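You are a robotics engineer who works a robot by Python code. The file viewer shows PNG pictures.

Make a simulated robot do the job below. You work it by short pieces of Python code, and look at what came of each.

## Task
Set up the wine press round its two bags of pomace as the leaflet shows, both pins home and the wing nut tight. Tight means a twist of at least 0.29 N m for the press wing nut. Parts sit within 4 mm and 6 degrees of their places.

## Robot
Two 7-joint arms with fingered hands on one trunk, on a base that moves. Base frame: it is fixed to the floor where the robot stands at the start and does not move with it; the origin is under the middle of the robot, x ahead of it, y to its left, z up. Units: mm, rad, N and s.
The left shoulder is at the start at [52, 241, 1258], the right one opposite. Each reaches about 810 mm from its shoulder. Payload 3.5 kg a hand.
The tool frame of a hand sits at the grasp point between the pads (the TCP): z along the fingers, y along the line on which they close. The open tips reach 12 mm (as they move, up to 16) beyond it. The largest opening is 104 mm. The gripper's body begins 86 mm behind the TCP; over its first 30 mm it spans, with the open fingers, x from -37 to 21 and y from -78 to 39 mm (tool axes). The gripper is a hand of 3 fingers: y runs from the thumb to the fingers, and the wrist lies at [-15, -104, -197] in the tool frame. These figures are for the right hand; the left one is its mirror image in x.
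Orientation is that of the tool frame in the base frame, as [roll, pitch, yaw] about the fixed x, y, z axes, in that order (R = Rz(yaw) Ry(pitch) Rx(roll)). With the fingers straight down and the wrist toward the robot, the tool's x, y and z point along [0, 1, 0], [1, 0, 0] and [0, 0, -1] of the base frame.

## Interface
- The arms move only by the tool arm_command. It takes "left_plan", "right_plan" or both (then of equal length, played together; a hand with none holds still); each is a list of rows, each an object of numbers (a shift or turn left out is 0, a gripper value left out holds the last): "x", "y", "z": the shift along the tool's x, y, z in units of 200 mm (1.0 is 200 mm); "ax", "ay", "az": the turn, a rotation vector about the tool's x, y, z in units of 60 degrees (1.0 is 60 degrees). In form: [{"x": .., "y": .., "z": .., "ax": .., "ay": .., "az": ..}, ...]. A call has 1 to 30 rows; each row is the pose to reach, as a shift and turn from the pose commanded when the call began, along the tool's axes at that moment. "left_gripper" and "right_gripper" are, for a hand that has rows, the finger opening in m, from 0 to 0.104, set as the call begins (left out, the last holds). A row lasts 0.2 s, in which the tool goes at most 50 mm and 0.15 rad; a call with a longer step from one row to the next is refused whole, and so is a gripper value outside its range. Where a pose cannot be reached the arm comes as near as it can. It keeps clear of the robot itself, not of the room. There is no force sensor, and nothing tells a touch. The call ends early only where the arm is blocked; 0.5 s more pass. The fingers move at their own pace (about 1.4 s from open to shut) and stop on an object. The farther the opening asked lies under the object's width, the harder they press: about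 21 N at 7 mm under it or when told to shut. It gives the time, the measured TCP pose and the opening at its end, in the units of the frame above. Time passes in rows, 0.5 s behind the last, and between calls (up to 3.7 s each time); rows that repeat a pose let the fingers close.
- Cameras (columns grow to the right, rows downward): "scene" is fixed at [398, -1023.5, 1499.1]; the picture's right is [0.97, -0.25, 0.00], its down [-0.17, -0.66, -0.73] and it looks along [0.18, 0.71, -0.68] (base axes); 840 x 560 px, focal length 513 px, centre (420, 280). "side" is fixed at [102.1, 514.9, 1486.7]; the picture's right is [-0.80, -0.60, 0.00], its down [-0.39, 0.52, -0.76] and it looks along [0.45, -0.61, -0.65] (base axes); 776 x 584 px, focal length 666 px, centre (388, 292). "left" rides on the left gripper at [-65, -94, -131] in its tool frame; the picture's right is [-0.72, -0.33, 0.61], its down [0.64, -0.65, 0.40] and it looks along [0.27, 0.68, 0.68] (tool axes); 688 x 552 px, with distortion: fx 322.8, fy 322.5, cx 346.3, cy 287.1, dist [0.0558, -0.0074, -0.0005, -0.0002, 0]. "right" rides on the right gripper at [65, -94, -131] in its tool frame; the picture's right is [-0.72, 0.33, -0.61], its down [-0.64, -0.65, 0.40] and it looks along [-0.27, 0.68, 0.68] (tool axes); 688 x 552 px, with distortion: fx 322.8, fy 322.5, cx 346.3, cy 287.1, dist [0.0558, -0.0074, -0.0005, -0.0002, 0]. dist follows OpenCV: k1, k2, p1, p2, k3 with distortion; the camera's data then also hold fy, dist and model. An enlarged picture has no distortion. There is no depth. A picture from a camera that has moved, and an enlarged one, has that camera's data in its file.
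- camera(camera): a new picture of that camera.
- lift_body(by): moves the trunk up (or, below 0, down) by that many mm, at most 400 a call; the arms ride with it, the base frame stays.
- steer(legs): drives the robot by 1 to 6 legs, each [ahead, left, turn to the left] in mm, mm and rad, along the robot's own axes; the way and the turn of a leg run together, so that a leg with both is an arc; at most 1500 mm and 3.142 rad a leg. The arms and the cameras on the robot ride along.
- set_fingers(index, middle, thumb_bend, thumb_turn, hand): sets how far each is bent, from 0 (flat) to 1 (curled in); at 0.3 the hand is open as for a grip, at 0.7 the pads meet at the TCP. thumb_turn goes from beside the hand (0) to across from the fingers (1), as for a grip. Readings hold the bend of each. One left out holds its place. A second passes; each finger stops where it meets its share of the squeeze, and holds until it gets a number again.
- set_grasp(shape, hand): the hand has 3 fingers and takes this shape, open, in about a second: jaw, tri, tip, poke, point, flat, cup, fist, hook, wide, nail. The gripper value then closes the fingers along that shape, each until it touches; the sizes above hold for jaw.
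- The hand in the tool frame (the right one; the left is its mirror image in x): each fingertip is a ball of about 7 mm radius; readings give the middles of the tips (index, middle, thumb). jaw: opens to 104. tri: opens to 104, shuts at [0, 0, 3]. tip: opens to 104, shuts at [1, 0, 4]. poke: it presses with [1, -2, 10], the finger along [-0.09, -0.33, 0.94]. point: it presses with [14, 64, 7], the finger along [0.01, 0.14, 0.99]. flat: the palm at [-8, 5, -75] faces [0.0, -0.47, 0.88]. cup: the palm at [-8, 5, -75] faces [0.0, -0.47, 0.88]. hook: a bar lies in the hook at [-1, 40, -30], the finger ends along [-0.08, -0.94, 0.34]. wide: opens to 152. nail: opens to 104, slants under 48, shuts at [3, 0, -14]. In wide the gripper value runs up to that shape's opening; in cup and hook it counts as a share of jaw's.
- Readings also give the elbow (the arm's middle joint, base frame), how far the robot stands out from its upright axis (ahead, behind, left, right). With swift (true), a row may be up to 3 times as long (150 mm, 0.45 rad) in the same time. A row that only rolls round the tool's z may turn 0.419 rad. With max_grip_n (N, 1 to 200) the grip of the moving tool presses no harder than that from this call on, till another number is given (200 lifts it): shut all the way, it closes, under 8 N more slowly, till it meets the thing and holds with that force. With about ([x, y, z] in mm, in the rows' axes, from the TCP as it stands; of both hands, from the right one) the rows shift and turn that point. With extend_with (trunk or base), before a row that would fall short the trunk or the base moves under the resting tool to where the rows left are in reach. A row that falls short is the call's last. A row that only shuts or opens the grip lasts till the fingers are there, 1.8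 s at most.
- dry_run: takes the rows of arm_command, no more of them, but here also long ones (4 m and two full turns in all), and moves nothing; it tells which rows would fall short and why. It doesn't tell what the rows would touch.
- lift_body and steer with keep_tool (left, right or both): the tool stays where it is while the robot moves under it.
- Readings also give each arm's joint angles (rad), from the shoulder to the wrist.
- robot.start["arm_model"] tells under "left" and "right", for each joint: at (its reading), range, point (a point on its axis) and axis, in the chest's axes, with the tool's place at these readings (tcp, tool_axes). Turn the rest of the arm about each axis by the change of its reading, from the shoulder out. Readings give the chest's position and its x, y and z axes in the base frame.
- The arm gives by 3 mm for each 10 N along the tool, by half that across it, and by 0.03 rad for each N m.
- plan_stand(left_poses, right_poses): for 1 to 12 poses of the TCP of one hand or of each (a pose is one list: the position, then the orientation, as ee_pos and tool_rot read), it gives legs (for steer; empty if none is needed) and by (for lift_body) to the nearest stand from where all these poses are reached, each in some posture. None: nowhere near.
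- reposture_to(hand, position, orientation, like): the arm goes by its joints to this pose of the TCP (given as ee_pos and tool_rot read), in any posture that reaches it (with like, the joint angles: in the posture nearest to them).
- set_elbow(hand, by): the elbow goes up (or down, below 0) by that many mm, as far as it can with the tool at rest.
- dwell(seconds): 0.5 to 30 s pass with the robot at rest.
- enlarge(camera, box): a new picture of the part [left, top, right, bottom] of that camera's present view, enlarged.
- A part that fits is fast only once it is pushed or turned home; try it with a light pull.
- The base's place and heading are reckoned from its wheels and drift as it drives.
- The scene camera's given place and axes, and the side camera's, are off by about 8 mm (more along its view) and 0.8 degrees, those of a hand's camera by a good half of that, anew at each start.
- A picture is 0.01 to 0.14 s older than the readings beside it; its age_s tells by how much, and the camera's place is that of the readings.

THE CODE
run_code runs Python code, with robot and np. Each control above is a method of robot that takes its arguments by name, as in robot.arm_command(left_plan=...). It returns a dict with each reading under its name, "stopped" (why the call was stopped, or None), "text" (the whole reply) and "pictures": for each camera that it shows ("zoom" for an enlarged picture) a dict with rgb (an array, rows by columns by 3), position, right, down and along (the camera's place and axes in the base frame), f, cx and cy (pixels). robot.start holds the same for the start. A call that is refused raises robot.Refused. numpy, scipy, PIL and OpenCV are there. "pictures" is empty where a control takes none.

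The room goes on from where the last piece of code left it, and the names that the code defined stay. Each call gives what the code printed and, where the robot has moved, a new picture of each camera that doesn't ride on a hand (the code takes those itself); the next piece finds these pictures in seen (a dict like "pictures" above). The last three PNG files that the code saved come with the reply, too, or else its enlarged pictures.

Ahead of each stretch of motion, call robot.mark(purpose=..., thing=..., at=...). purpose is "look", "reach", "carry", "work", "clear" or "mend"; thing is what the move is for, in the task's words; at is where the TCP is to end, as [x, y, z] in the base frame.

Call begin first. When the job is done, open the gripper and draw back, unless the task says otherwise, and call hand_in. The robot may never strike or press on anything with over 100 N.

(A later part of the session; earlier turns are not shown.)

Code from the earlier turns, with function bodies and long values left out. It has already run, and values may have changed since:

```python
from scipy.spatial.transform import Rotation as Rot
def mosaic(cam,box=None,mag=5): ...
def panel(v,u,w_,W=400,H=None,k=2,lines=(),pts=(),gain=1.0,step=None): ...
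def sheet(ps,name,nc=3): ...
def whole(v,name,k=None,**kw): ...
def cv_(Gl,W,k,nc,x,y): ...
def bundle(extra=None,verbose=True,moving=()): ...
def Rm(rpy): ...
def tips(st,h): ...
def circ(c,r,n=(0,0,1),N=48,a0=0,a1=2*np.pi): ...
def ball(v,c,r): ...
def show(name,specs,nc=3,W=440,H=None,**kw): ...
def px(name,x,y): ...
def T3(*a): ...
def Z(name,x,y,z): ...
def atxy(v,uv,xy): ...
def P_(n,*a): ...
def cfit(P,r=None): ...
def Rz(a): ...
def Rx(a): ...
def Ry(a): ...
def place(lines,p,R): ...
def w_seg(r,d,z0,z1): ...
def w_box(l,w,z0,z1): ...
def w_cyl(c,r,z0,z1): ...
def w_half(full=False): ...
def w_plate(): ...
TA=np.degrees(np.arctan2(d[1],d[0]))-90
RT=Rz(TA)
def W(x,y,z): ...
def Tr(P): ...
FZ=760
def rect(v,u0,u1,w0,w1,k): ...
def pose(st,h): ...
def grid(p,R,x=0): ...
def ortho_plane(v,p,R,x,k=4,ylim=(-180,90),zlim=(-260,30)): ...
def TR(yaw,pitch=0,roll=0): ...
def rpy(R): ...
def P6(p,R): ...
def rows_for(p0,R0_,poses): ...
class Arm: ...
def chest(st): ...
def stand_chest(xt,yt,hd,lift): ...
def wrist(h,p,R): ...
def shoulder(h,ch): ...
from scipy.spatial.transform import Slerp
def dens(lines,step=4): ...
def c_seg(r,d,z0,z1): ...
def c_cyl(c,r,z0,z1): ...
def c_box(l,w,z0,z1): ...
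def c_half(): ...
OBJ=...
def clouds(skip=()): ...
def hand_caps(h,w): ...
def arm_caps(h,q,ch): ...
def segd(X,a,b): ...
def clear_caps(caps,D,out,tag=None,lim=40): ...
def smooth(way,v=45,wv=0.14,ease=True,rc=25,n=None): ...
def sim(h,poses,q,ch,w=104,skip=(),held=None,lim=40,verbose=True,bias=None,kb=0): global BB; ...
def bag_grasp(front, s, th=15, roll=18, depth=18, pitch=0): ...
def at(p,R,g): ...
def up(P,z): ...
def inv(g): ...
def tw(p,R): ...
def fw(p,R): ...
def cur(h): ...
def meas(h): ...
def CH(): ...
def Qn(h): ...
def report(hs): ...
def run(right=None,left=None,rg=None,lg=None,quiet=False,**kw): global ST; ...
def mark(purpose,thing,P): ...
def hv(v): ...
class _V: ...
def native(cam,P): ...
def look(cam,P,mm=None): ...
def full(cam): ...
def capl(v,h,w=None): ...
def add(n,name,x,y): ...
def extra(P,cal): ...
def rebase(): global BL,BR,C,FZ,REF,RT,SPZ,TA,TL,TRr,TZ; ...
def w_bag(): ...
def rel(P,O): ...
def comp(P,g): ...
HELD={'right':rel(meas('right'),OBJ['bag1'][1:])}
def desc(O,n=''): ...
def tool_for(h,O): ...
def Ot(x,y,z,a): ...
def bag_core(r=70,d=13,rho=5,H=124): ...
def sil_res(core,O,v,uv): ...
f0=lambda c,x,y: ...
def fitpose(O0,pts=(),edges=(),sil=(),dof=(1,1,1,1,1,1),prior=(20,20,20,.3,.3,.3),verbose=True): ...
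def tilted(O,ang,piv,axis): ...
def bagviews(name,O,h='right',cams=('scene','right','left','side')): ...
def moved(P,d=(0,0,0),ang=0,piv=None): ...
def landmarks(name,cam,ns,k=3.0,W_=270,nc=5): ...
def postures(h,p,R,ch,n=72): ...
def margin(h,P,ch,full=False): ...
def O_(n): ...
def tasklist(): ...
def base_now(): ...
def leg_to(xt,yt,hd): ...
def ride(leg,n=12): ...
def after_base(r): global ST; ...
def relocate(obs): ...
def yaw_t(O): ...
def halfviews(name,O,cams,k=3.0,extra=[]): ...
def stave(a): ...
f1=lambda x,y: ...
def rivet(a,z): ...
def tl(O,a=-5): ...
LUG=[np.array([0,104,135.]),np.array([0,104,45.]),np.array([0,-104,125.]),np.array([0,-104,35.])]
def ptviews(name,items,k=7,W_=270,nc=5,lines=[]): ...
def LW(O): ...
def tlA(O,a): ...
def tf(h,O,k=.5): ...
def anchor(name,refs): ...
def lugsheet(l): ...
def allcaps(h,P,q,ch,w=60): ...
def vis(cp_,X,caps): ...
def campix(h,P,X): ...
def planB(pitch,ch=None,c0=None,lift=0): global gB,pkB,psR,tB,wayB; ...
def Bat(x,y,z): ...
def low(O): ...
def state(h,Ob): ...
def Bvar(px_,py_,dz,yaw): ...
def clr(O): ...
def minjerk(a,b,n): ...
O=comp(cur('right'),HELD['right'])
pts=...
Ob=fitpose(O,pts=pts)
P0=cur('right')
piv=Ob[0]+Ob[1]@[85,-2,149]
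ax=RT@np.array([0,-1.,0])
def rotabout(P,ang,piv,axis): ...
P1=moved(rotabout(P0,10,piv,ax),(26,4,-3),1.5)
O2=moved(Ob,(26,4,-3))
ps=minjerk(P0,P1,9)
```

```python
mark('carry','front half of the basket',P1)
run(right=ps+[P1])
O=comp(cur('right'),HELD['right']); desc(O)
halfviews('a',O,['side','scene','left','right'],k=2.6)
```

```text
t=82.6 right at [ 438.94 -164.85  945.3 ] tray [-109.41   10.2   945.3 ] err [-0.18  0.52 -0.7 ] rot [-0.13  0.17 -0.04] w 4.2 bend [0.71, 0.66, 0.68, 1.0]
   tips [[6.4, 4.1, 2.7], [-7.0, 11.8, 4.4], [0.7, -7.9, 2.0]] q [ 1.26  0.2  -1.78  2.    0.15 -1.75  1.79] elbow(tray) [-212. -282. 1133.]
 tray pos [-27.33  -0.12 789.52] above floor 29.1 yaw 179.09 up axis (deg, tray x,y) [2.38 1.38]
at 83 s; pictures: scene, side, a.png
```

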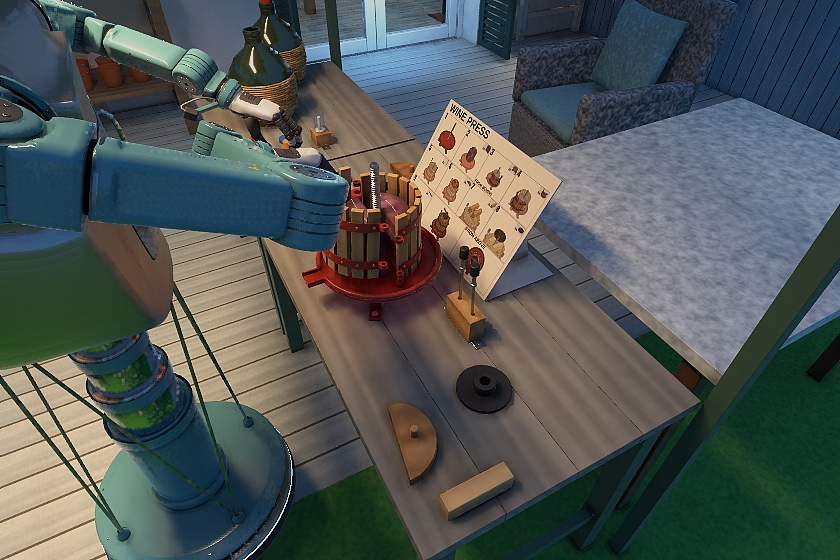

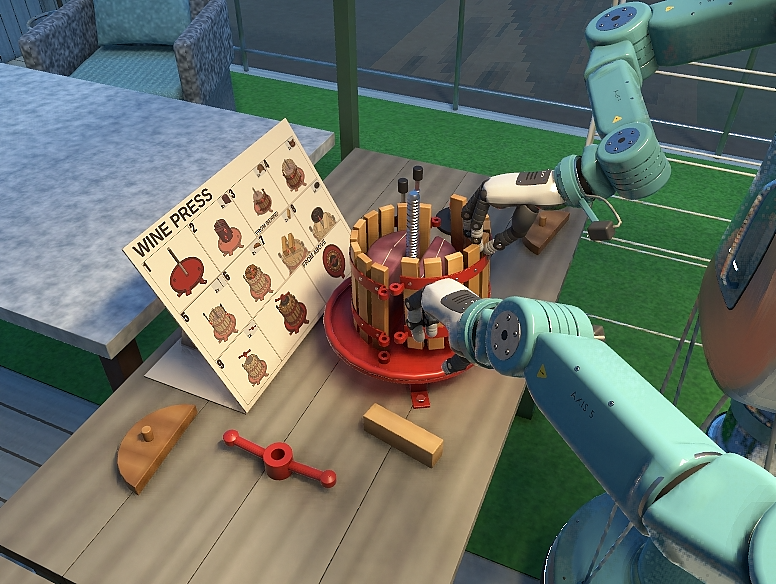

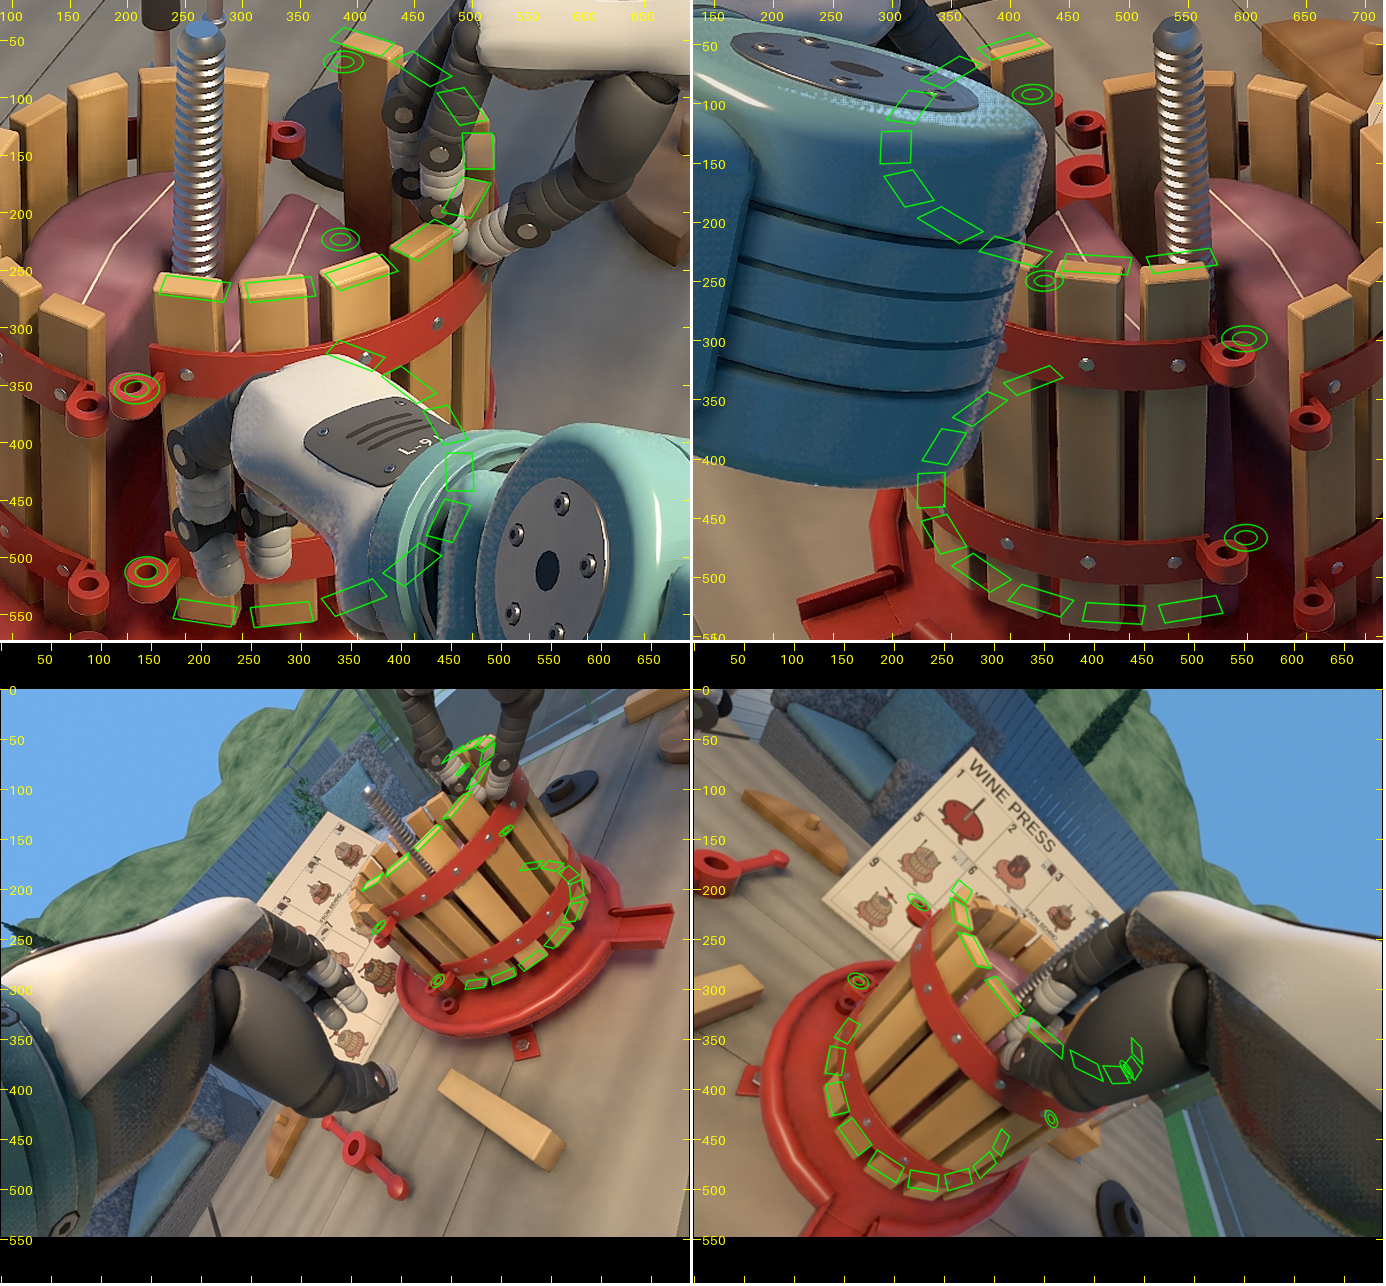

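```python
pts=[(rivet(a,z),*px('a',x,y)) for a,z,x,y in [(-80,125,187,375),(-40,125,365,357),(-20,125,437,323),(0,125,483,276),(80,125,1178,365),(60,125,1086,364),(80,35,1173,562),(60,35,1087,562),(40,35,1007,543),(-80,125,394,911),(-60,125,423,897),(-40,125,456,871),(-20,125,487,837),(-60,35,485,960),(-40,35,519,941),(-20,35,549,911),(-20,125,958,1038),(-40,125,927,988),(0,125,1000,1084),(0,35,905,1161),(-20,35,868,1124)]]+[(LUG[2],*px('a',131,386)),(LUG[3],*px('a',144,571)),(LUG[0],*px('a',1234,353)),(LUG[1],*px('a',1226,551))]
Ob=fitpose(O,pts=pts); state('right',Ob); print('low',low(Ob)); print(clr(Ob)); print([Tr(l).round(1) for l in LW(Ob)])
```

```text
fit res [ 0.3 -0.1  0.7 -0.   0.6 -0.6  0.7 -0.5  0.1 -0.1  0.1 -0.2  0.4  0.6  0.1  0.4 -0.3  0.5  1.2  2.  -0.3  0.6 -0.4  0.2  0.6  0.4  0.6 -0.  -0.4 -0.7 -0.2
  1.6 -0.9 -0.7  0.3 -0.3  0.  -0.9 -0.1 -0.3 -0.1 -1.3  0.4 -0.4  2.7 -0.7  0.  -0.4  0.2  0.8] sd [0.11 0.12 0.12] [0.09 0.1  0.09]
 tray pos [-34.08  -3.65 787.85] above floor 27.4 yaw 176.48 up axis (deg, tray x,y) [4.82 1.31]
tips in part frame [array([ 84.6, -11.8, 150.1]), array([ 75.6,   0.7, 151.4]), array([ 95.2,  -5.1, 145.8])]
up in own heading [-4.73 -1.6 ]
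low 25.215290164383305
{'bag1': np.float64(11.846066296564674), 'bag2': np.float64(37.94146513281018), 'halfA': np.float64(5.2158027728809815), 'spindle': np.float64(inf), 'tray': np.float64(22.61262301030716), 'sock': np.float64(31.937441061190796)}
[array([ -28.9, -104.3,  925.2]), array([ -36.4, -106.4,  835.6]), array([-17.4, 103. , 909.5]), array([-25. , 100.9, 819.8])]
at 83 s; pictures: none, as the robot has not moved
```

```python
OBJ['halfB']=(OBJ['halfB'][0],*Ob); HELD['right']=rel(cur('right'),Ob)
P0=cur('right')
Rt=Rz(TA+180); Od=(W(-27,0,FZ+5),Rot.from_rotvec(np.radians(-0.8)*(RT@[1,0,0])).as_matrix()@Rot.from_rotvec(np.radians(-0.2)*(RT@[0,1,0])).as_matrix()@Rt)
desc(Od); P1=tool_for('right',Od); print(Tr(P1[0]))
Pm=(P0[0]*.4+P1[0]*.6+[0,0,9],Slerp([0,1],Rot.from_matrix([P0[1],P1[1]]))(.6).as_matrix())
ps=smooth([P0,Pm,P1],v=5,wv=.02); print(len(ps))
q,_=sim('right',ps,Qn('right'),CH(),4,held=('halfB',*HELD['right']),skip=('halfB',))
mark('carry','front half of the basket',P1)
run(right=ps+[P1])
O=comp(cur('right'),HELD['right']); desc(O)
halfviews('a',O,['side','scene','left','right'],k=2.6)
```

```text
tray pos [-27.     0.   765.45] above floor 5.0 yaw -180.00 up axis (deg, tray x,y) [-0.2  0.8]
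[-116.27    6.53  916.59]
9
right rows 9 ikerr 0.1 q_end [ 1.22  0.22 -1.91  2.   -0.04 -1.7   1.86] margin [1.71 0.61 0.66 0.49 2.73 0.26 1.14] elbow_end(tray) [-218. -289. 1120.] maxdq 0.03
    [(4.9, 'halfB-halfA', 1), (9.3, 'halfB-tray', 8), (12.3, 'halfB-bag1', 0), (22.2, 'halfB-sock', 8), (38.6, 'halfB-bag2', 0), (40.0, 'tip-bag1', 8)]
t=84.8 right at [ 432.23 -167.94  919.5 ] tray [-116.63    8.69  919.5 ] err [-0.84  2.03  2.91] rot [ 0.09 -0.35  0.3 ] w 1.8 bend [0.7, 0.66, 0.71, 1.0]
   tips [[7.1, 5.4, 4.0], [-14.2, 10.6, 4.2], [3.0, -6.6, 1.5]] q [ 1.22  0.22 -1.91  2.   -0.04 -1.7   1.85] elbow(tray) [-217. -291. 1123.]
 tray pos [-27.     0.   765.45] above floor 5.0 yaw -180.00 up axis (deg, tray x,y) [-0.2  0.8]
at 85 s; pictures: scene, side, a.png
```

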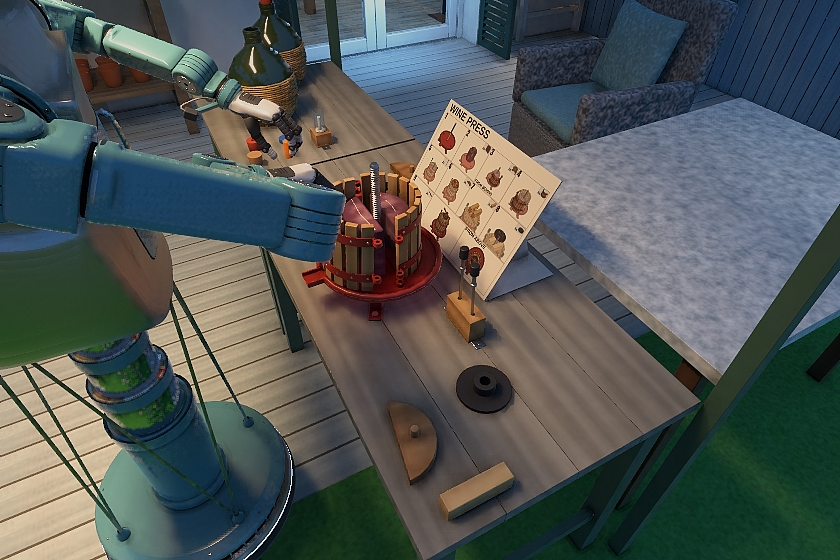

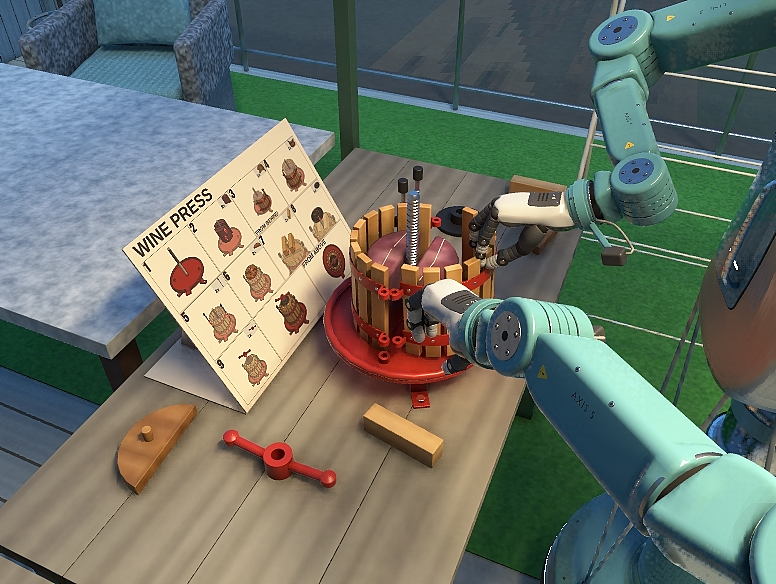

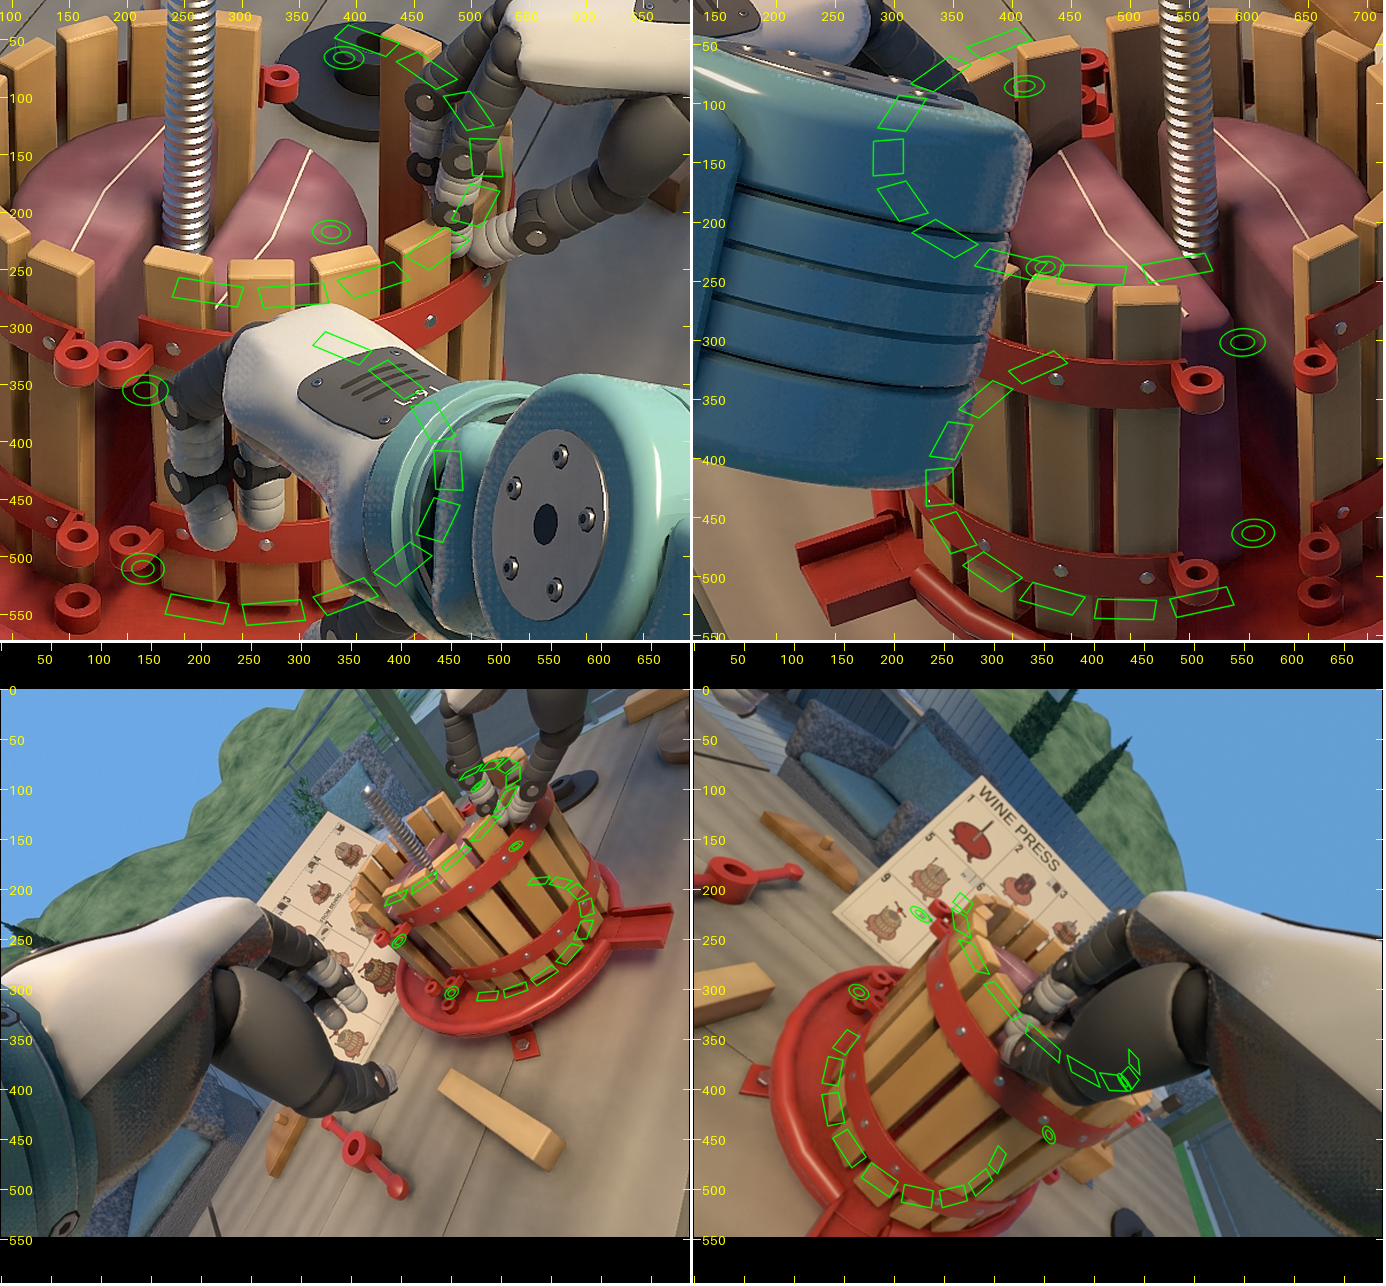

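```python
pts=[(rivet(a,z),*px('a',x,y)) for a,z,x,y in [(-80,125,173,349),(-20,125,430,321),(0,125,487,278),(-60,35,266,545),(80,125,1147,386),(60,125,1056,379),(80,35,1146,578),(60,35,1061,571),(40,35,983,540),(-80,125,418,912),(-60,125,449,899),(-40,125,483,878),(-20,125,517,842),(-60,35,493,973),(-40,35,527,959),(-20,35,560,935),(-20,125,961,1030),(0,125,999,1081),(0,35,909,1184),(-20,35,870,1144),(-40,35,850,1093)]]+[(LUG[2],*px('a',117,355)),(LUG[3],*px('a',130,539)),(LUG[0],*px('a',1199,380)),(LUG[1],*px('a',1195,573))]
Ob=fitpose(O,pts=pts); state('right',Ob); print('low',low(Ob)); print(clr(Ob)); print([Tr(l).round(1) for l in LW(Ob)])
for a in range(-80,81,20): 
    P=Ob[0]+Ob[1]@(Rz(a)@[91,0,0]); print(a,Tr(P).round(1),np.hypot(*Tr(P)[:2]).round(1),(P[2]-FZ).round(1))
Pf=Ob[0]+Ob[1]@[91,0,0]
show('b',[(look('scene',Pf,90),Pf,6),(look('left',Pf,120),Pf,4),(look('right',Pf,160),Pf,3.5),(look('side',LW(Ob)[2],60),LW(Ob)[2],8)],nc=2,W=600,H=500,gain=1.6)
```

```text
fit res [  2.1   0.    2.2  -0.4   1.5  -0.1   2.3  -0.4   0.    0.3  -0.3   0.3   0.4   0.3  -0.3   0.5   0.2   2.7  -6.5   7.6 -10.    9.5 -10.2   8.9 -10.   14.4
   1.4  -3.6   0.7  -4.4   0.2  -4.3  -0.8   0.5  -0.5  -0.4 -10.  -11.   -4.2 -15.3   1.5 -13.2   2.   -0.4   1.9  -0.4   0.6  -0.4   0.9   0.1] sd [0.22 0.24 0.17] [0.19 0.11 0.15]
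 tray pos [-39.15 -11.57 765.42] above floor 5.0 yaw 169.67 up axis (deg, tray x,y) [3.7  0.04]
tips in part frame [array([ 85.1, -12.9, 147.8]), array([ 74.6,   6.2, 150.1]), array([ 95.2,  -5.6, 144.3])]
up in own heading [-3.63 -0.7 ]
low 4.137931665993278
{'bag1': np.float64(1.8146869869924338), 'bag2': np.float64(25.454019841373732), 'halfA': np.float64(2.2819785772427896), 'spindle': np.float64(inf), 'tray': np.float64(1.2786980928371137), 'sock': np.float64(20.25691832898291)}
[array([ -49. , -113.8,  901.4]), array([ -54.8, -113.9,  811.6]), array([-12.5,  90.8, 888.9]), array([-18.3,  90.8, 799.1])]
-80 [-38.7  79.4 765.3] 88.3 4.9
-60 [-69.8  74.1 767.3] 101.8 6.9
-40 [-97.1  58.5 769.1] 113.4 8.7
-20 [-117.5   34.3  770.5] 122.5 10.0
0 [-128.5    4.7  771.2] 128.6 10.7
20 [-128.7  -26.9  771.2] 131.4 10.8
40 [-118.   -56.6  770.6] 130.9 10.1
60 [-97.9 -81.  769.3] 127.0 8.8
80 [-70.7 -96.9 767.5] 119.9 7.1
at 85 s; pictures: b.png
```

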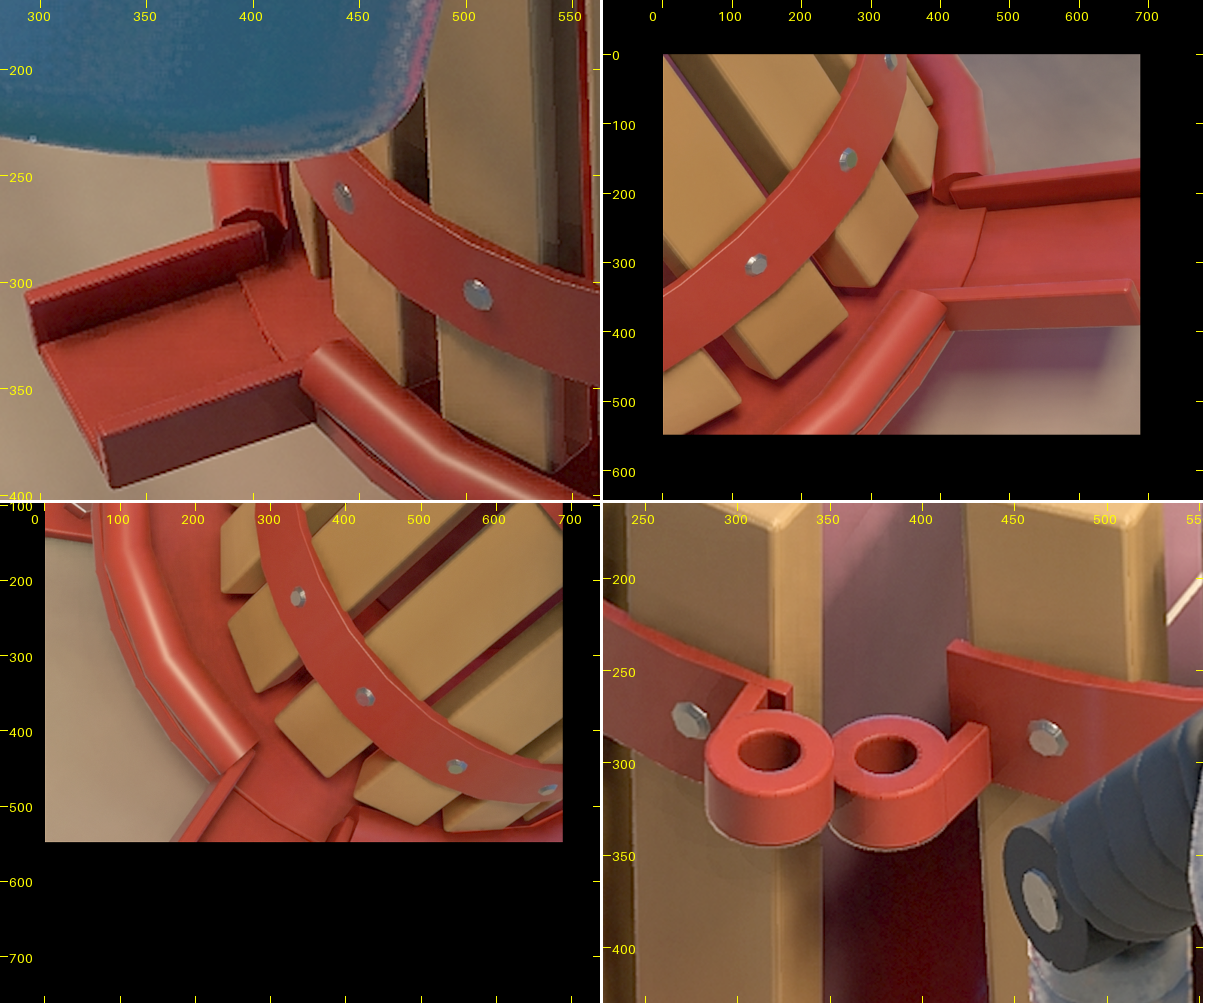

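```python
pts=[(rivet(a,z),*px('a',x,y)) for a,z,x,y in [(-80,125,173,349),(-20,125,430,321),(0,125,487,278),(-60,35,266,545),(80,125,1147,386),(60,125,1056,379),(80,35,1146,578),(60,35,1061,571),(40,35,983,540),(-20,125,961,1030),(0,125,999,1081)]]+[(LUG[2],*px('a',117,355)),(LUG[3],*px('a',130,539)),(LUG[0],*px('a',1199,380)),(LUG[1],*px('a',1195,573))]
Ob=fitpose(O,pts=pts); state('right',Ob); print('low',low(Ob)); print(clr(Ob)); print([Tr(l).round(1) for l in LW(Ob)])
for a in range(-80,81,20): 
    P=Ob[0]+Ob[1]@(Rz(a)@[91,0,0]); print(a,Tr(P).round(1),np.hypot(*Tr(P)[:2]).round(1),(P[2]-FZ).round(1))
rv=[Ob[0]+Ob[1]@rivet(a,z) for a in range(-80,81,20) for z in (35,125)]
c=Ob[0]+Ob[1]@[60,-30,80]
show('b',[(look('left',c,240),c,3,{'pts':rv}),(look('right',c,240),c,3,{'pts':rv})],nc=2,W=700,H=640,gain=1.4,lines=place(w_half(),*Ob)+place(w_half(),*O_('halfA')))
```

```text
fit res [ 0.1 -0.1  0.3 -0.2 -0.1  0.3  0.5 -0.2  0.2  0.3 -0.1 -0.   0.   0.1 -0.5  0.   0.1  1.9 -1.1 -1.1 -1.1 -2.1  0.1 -0.5  0.3 -0.3  0.7 -0.3  0.6  0.1] sd [0.11 0.25 0.13] [0.16 0.11 0.1 ]
 tray pos [-38.57 -10.87 764.98] above floor 4.5 yaw 169.19 up axis (deg, tray x,y) [ 3.95 -0.12]
tips in part frame [array([ 86.4, -11.7, 147.7]), array([ 75.7,   7.3, 150.1]), array([ 96.4,  -4.3, 144.3])]
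up in own heading [-3.91 -0.63]
low 3.830508270615951
{'bag1': np.float64(1.9919886191112341), 'bag2': np.float64(24.144816091736914), 'halfA': np.float64(2.3459207105884685), 'spindle': np.float64(inf), 'tray': np.float64(1.1838801361908167), 'sock': np.float64(19.533357013593616)}
[array([ -48.7, -113.3,  900.8]), array([ -54.9, -113.1,  811. ]), array([-10.5,  91. , 888.6]), array([-16.7,  91.2, 798.8])]
-80 [-37.3  80.1 765.1] 88.4 4.6
-60 [-68.4  75.1 767.2] 101.6 6.8
-40 [-96.   59.6 769.1] 113.0 8.7
-20 [-116.6   35.7  770.5] 121.9 10.0
0 [-127.7    6.2  771.2] 127.9 10.7
20 [-128.2  -25.4  771.2] 130.7 10.7
40 [-117.8  -55.3  770.4] 130.1 9.9
60 [-97.9 -79.8 768.9] 126.3 8.5
80 [-70.8 -95.9 767. ] 119.2 6.6
at 85 s; pictures: b.png
```

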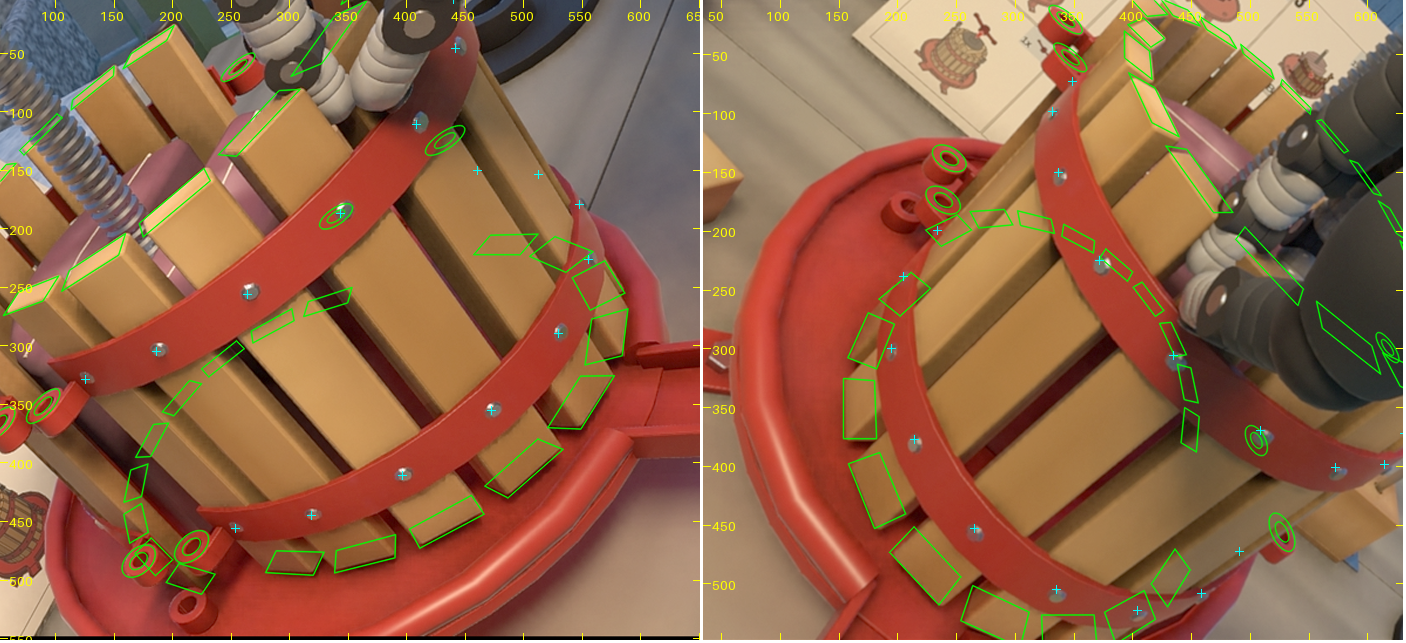

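```python
OBJ['halfB']=(OBJ['halfB'][0],*Ob); Pm0=meas('right'); HELD['right']=rel(up(Pm0,0.8),Ob)
P0=cur('right')
def Otilt(x,y,z,yaw,tl=0): 
    O=Ot(x,y,z,yaw); return (O[0],O[1]@Ry(-tl))
desc(Otilt(-33,-8,0,171,1))
Oa=Otilt(-33.5,-8.5,12,171,-1.0); Ob_=Otilt(-32.5,-7.5,-0.3,172,-0.5)
Pa=tool_for('right',Oa); Pb=tool_for('right',Ob_)
print(Tr(P0[0]),Tr(Pm0[0]),Tr(Pa[0]),Tr(Pb[0]))
for O_t in (Oa,Ob_,Otilt(-33.5,-10,0,169)):
    print({k:round(v,1) for k,v in clr(O_t).items()},[Tr(l).round(1) for l in LW(O_t)][2:], max(np.hypot(*Tr(O_t[0]+O_t[1]@(Rz(a)@[91,s,0]))[:2]) for a in range(-80,81,20) for s in (-11,11)))
Pu=(Pm0[0]+[0,0,2.5],P0[1])
ps=[Pu]+smooth([Pu,Pa,Pb],v=4,wv=.025,rc=2); print(len(ps))
q,_=sim('right',ps,Qn('right'),CH(),4,held=('halfB',*HELD['right']),skip=('halfB',))
```

```text
tray pos [-33.    -8.   760.45] above floor 0.0 yaw 171.00 up axis (deg, tray x,y) [ 0.99 -0.16]
[-116.27    6.53  916.59] [-116.63    8.69  919.5 ] [-125.23    9.01  920.36] [-123.24    8.22  908.87]
{'bag1': np.float64(5.3), 'bag2': np.float64(31.4), 'halfA': np.float64(3.7), 'spindle': np.float64(inf), 'tray': np.float64(2.8), 'sock': np.float64(23.0)} [array([-19.4,  94.6, 897.4]), array([-17.8,  94.3, 807.4])] 126.16169830261748
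{'bag1': np.float64(6.1), 'bag2': np.float64(32.7), 'halfA': np.float64(3.3), 'spindle': np.float64(inf), 'tray': np.float64(2.7), 'sock': np.float64(16.2)} [array([-19.1,  95.6, 885.1]), array([-18.3,  95.5, 795.1])] 124.88425528851036
{'bag1': np.float64(1.7), 'bag2': np.float64(26.9), 'halfA': np.float64(1.2), 'spindle': np.float64(inf), 'tray': np.float64(1.8), 'sock': np.float64(16.2)} [array([-13.7,  92.1, 885.4]), array([-13.7,  92.1, 795.4])] 126.62107160018053
10
right rows 10 ikerr 0.1 q_end [ 1.2   0.22 -2.    2.   -0.17 -1.7   1.89] margin [1.74 0.61 0.57 0.5  2.7  0.27 1.11] elbow_end(tray) [-221. -288. 1115.] maxdq 0.03
    [(0.5, 'halfB-halfA', 1), (0.6, 'halfB-tray', 1), (0.7, 'halfB-bag1', 1), (16.2, 'halfB-sock', 9), (23.6, 'halfB-bag2', 0)]
at 85 s; pictures: none, as the robot has not moved
```

```python
gp=np.array([86,-2,147.])
axl=lambda O:O[1][:,1]
def extra(P,O,a): return rotabout(P,a,O[0]+O[1]@gp,axl(O))
Pa2=extra(Pa,Oa,1.3); Pb2=extra(Pb,Ob_,1.8)
desc(comp(Pb2,HELD['right']))
ps=[Pu]+smooth([Pu,Pa2,Pb2],v=4.5,wv=.03,rc=2); print(len(ps))
mark('mend','front half of the basket',Pb2)
run(right=ps+[Pb2])
O=Ob_; 
halfviews('a',O,['side','scene','left','right'],k=2.6)
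```

```text
tray pos [-27.99  -8.13 762.96] above floor 2.5 yaw 172.00 up axis (deg, tray x,y) [-2.28  0.32]
10
t=87.5 right at [ 425.02 -170.32  911.1 ] tray [-124.19    7.98  911.1 ] err [-0.79 -0.44  2.38] rot [ 0.13  0.17 -0.18] w 4.4 bend [0.72, 0.63, 0.69, 1.0]
   tips [[6.6, 1.4, 3.4], [-4.5, 14.6, 4.7], [0.2, -5.5, 0.9]] q [ 1.16  0.22 -1.97  1.99 -0.23 -1.71  1.85] elbow(tray) [-230. -290. 1103.]
at 88 s; pictures: scene, side, a.png
```

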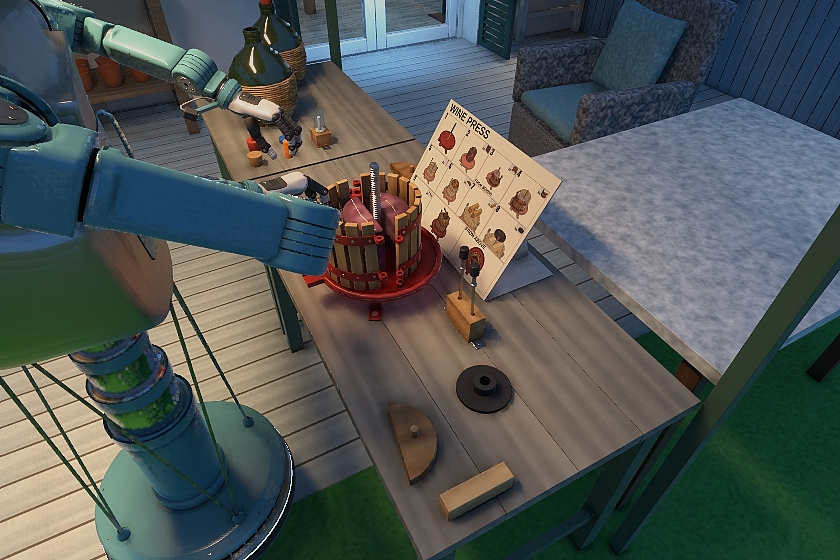

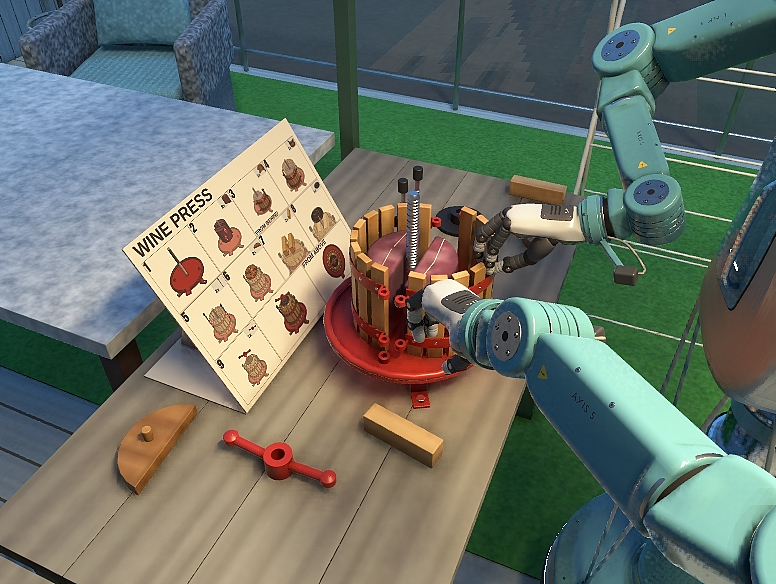

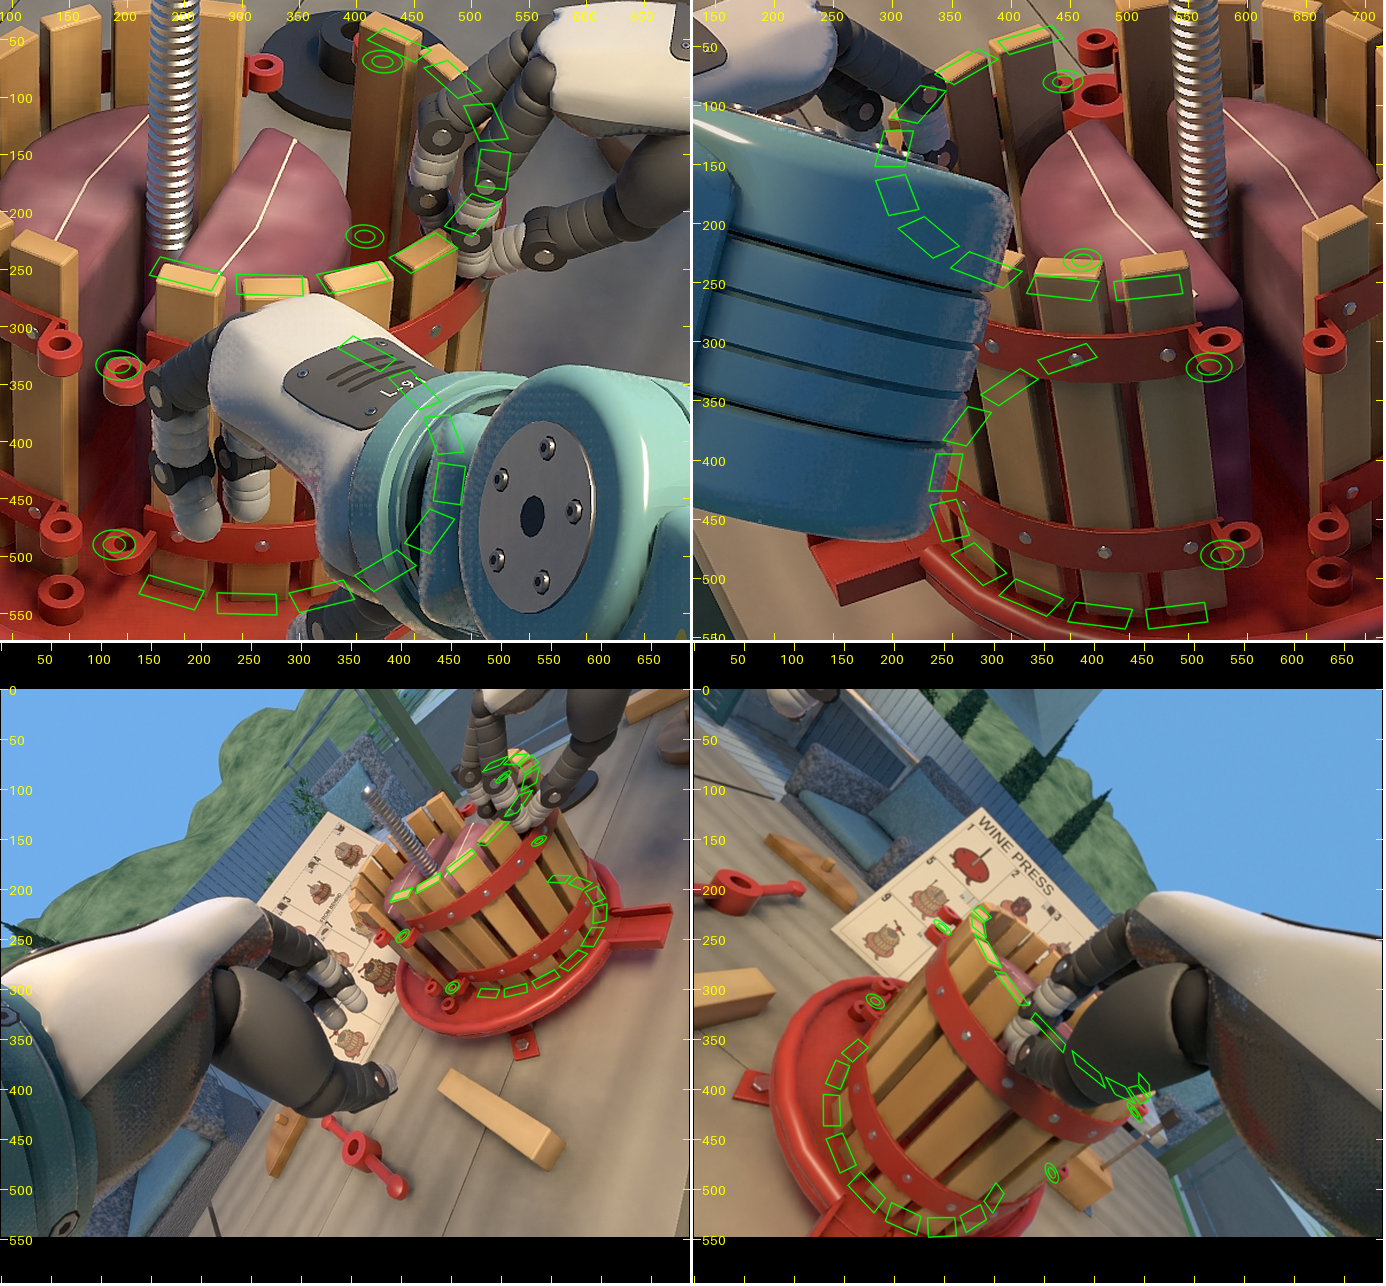

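```python
pts=[(rivet(a,z),*px('a',x,y)) for a,z,x,y in [(-20,125,435,330),(-60,35,262,546),(80,125,1168,354),(60,125,1076,358),(40,125,991,346),(80,35,1190,547),(60,35,1104,552),(40,35,1024,538),(20,35,961,507),(-20,125,966,1036),(0,125,1007,1083),(-60,125,451,915),(-40,125,486,892),(-20,125,520,862),(-60,35,502,971),(-40,35,536,956),(-20,35,566,931)]]+[(LUG[2],*px('a',125,373)),(LUG[3],*px('a',125,546)),(LUG[0],*px('a',1220,340)),(LUG[1],*px('a',1240,535))]
Ob=fitpose(O,pts=pts); state('right',Ob); print('low',low(Ob)); print(clr(Ob)); print([Tr(l).round(1) for l in LW(Ob)])
for a in range(-80,81,20): 
    P=Ob[0]+Ob[1]@(Rz(a)@[91,0,0]); print(a,Tr(P).round(1),np.hypot(*Tr(P)[:2]).round(1),(P[2]-FZ).round(1))
```

```text
fit res [-0.1 -0.3 -0.2 -0.5  0.   0.2  0.1  0.4  0.4 -0.5  0.   0.3 -0.2  0.1  0.  -0.3  0.7 -0.7  0.1 -2.4  0.5 -2.6  0.8 -0.   1.3  0.9  1.3  0.4  0.5  0.8  0.2
  0.1  0.8  0.7  0.2 -1.2 -0.5 -2.   0.1 -0.3 -0.1  0.1] sd [0.11 0.18 0.11] [0.12 0.1  0.09]
 tray pos [-30.51 -13.04 765.12] above floor 4.7 yaw 174.49 up axis (deg, tray x,y) [-0.96  2.91]
tips in part frame [array([ 90.9, -11.9, 146.4]), array([ 76.4,  -3.9, 151.4]), array([ 96.4,  -3.9, 144.9])]
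up in own heading [ 1.23 -2.8 ]
low -0.22919344577167067
{'bag1': np.float64(2.865259342933998), 'bag2': np.float64(32.398165813692145), 'halfA': np.float64(6.992365069935601), 'spindle': np.float64(inf), 'tray': np.float64(2.94124238529574), 'sock': np.float64(17.240370809869788)}
[array([ -42.8, -109.6,  905. ]), array([ -41.3, -114.1,  815.1]), array([-22.5,  96.7, 884.9]), array([-21. ,  92.1, 795. ])]
-80 [-37.5  77.6 760.4] 86.2 -0.1
-60 [-68.2  69.7 760.3] 97.5 -0.2
-40 [-94.2  51.8 760.8] 107.5 0.3
-20 [-112.6   26.1  761.8] 115.6 1.3
0 [-121.1   -4.3  763.2] 121.1 2.7
20 [-118.6  -35.8  764.8] 123.9 4.4
40 [-105.5  -64.5  766.5] 123.7 6.0
60 [-83.4 -87.  768. ] 120.5 7.5
80 [ -54.9 -100.6  769.2] 114.6 8.7
at 88 s; pictures: none, as the robot has not moved
```

```python
Pm0=meas('right'); HELD['right']=rel(Pm0,Ob)
pv=Ob[0]+Ob[1]@(Rz(-65)@[91,0,0]); pv[2]=FZ
u=Ob[1][:,2]; axu=np.cross(u,[0,0,1]); ang=np.degrees(np.arcsin(np.linalg.norm(axu))); axu/=np.linalg.norm(axu)
Of=rotabout(Ob,ang,pv,axu); desc(Of)
P1=up(tool_for('right',Of),-1.0); print(Tr(cur('right')[0]),Tr(P1[0]))
mark('mend','front half of the basket',P1)
run(right=minjerk(cur('right'),P1,4))
O=Of
halfviews('a',O,['side','scene','left','right'],k=2.6)
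```

```text
tray pos [-30.47 -13.16 760.26] above floor -0.2 yaw 174.46 up axis (deg, tray x,y) [-0.  0.]
[-123.32    8.23  908.72] [-121.69    0.39  907.66]
t=88.9 right at [ 428.11 -176.53  908.8 ] tray [-122.57    1.24  908.8 ] err [-1.04  0.63  1.14] rot [ 0.37 -0.27  0.33] w 3.4 bend [0.72, 0.64, 0.72, 1.0]
   tips [[6.3, 2.1, 2.1], [-11.1, 13.3, 4.3], [-0.3, -4.6, 1.3]] q [ 1.16  0.28 -1.97  2.01 -0.26 -1.66  1.9 ] elbow(tray) [-231. -307. 1107.]
at 89 s; pictures: scene, side, a.png
```

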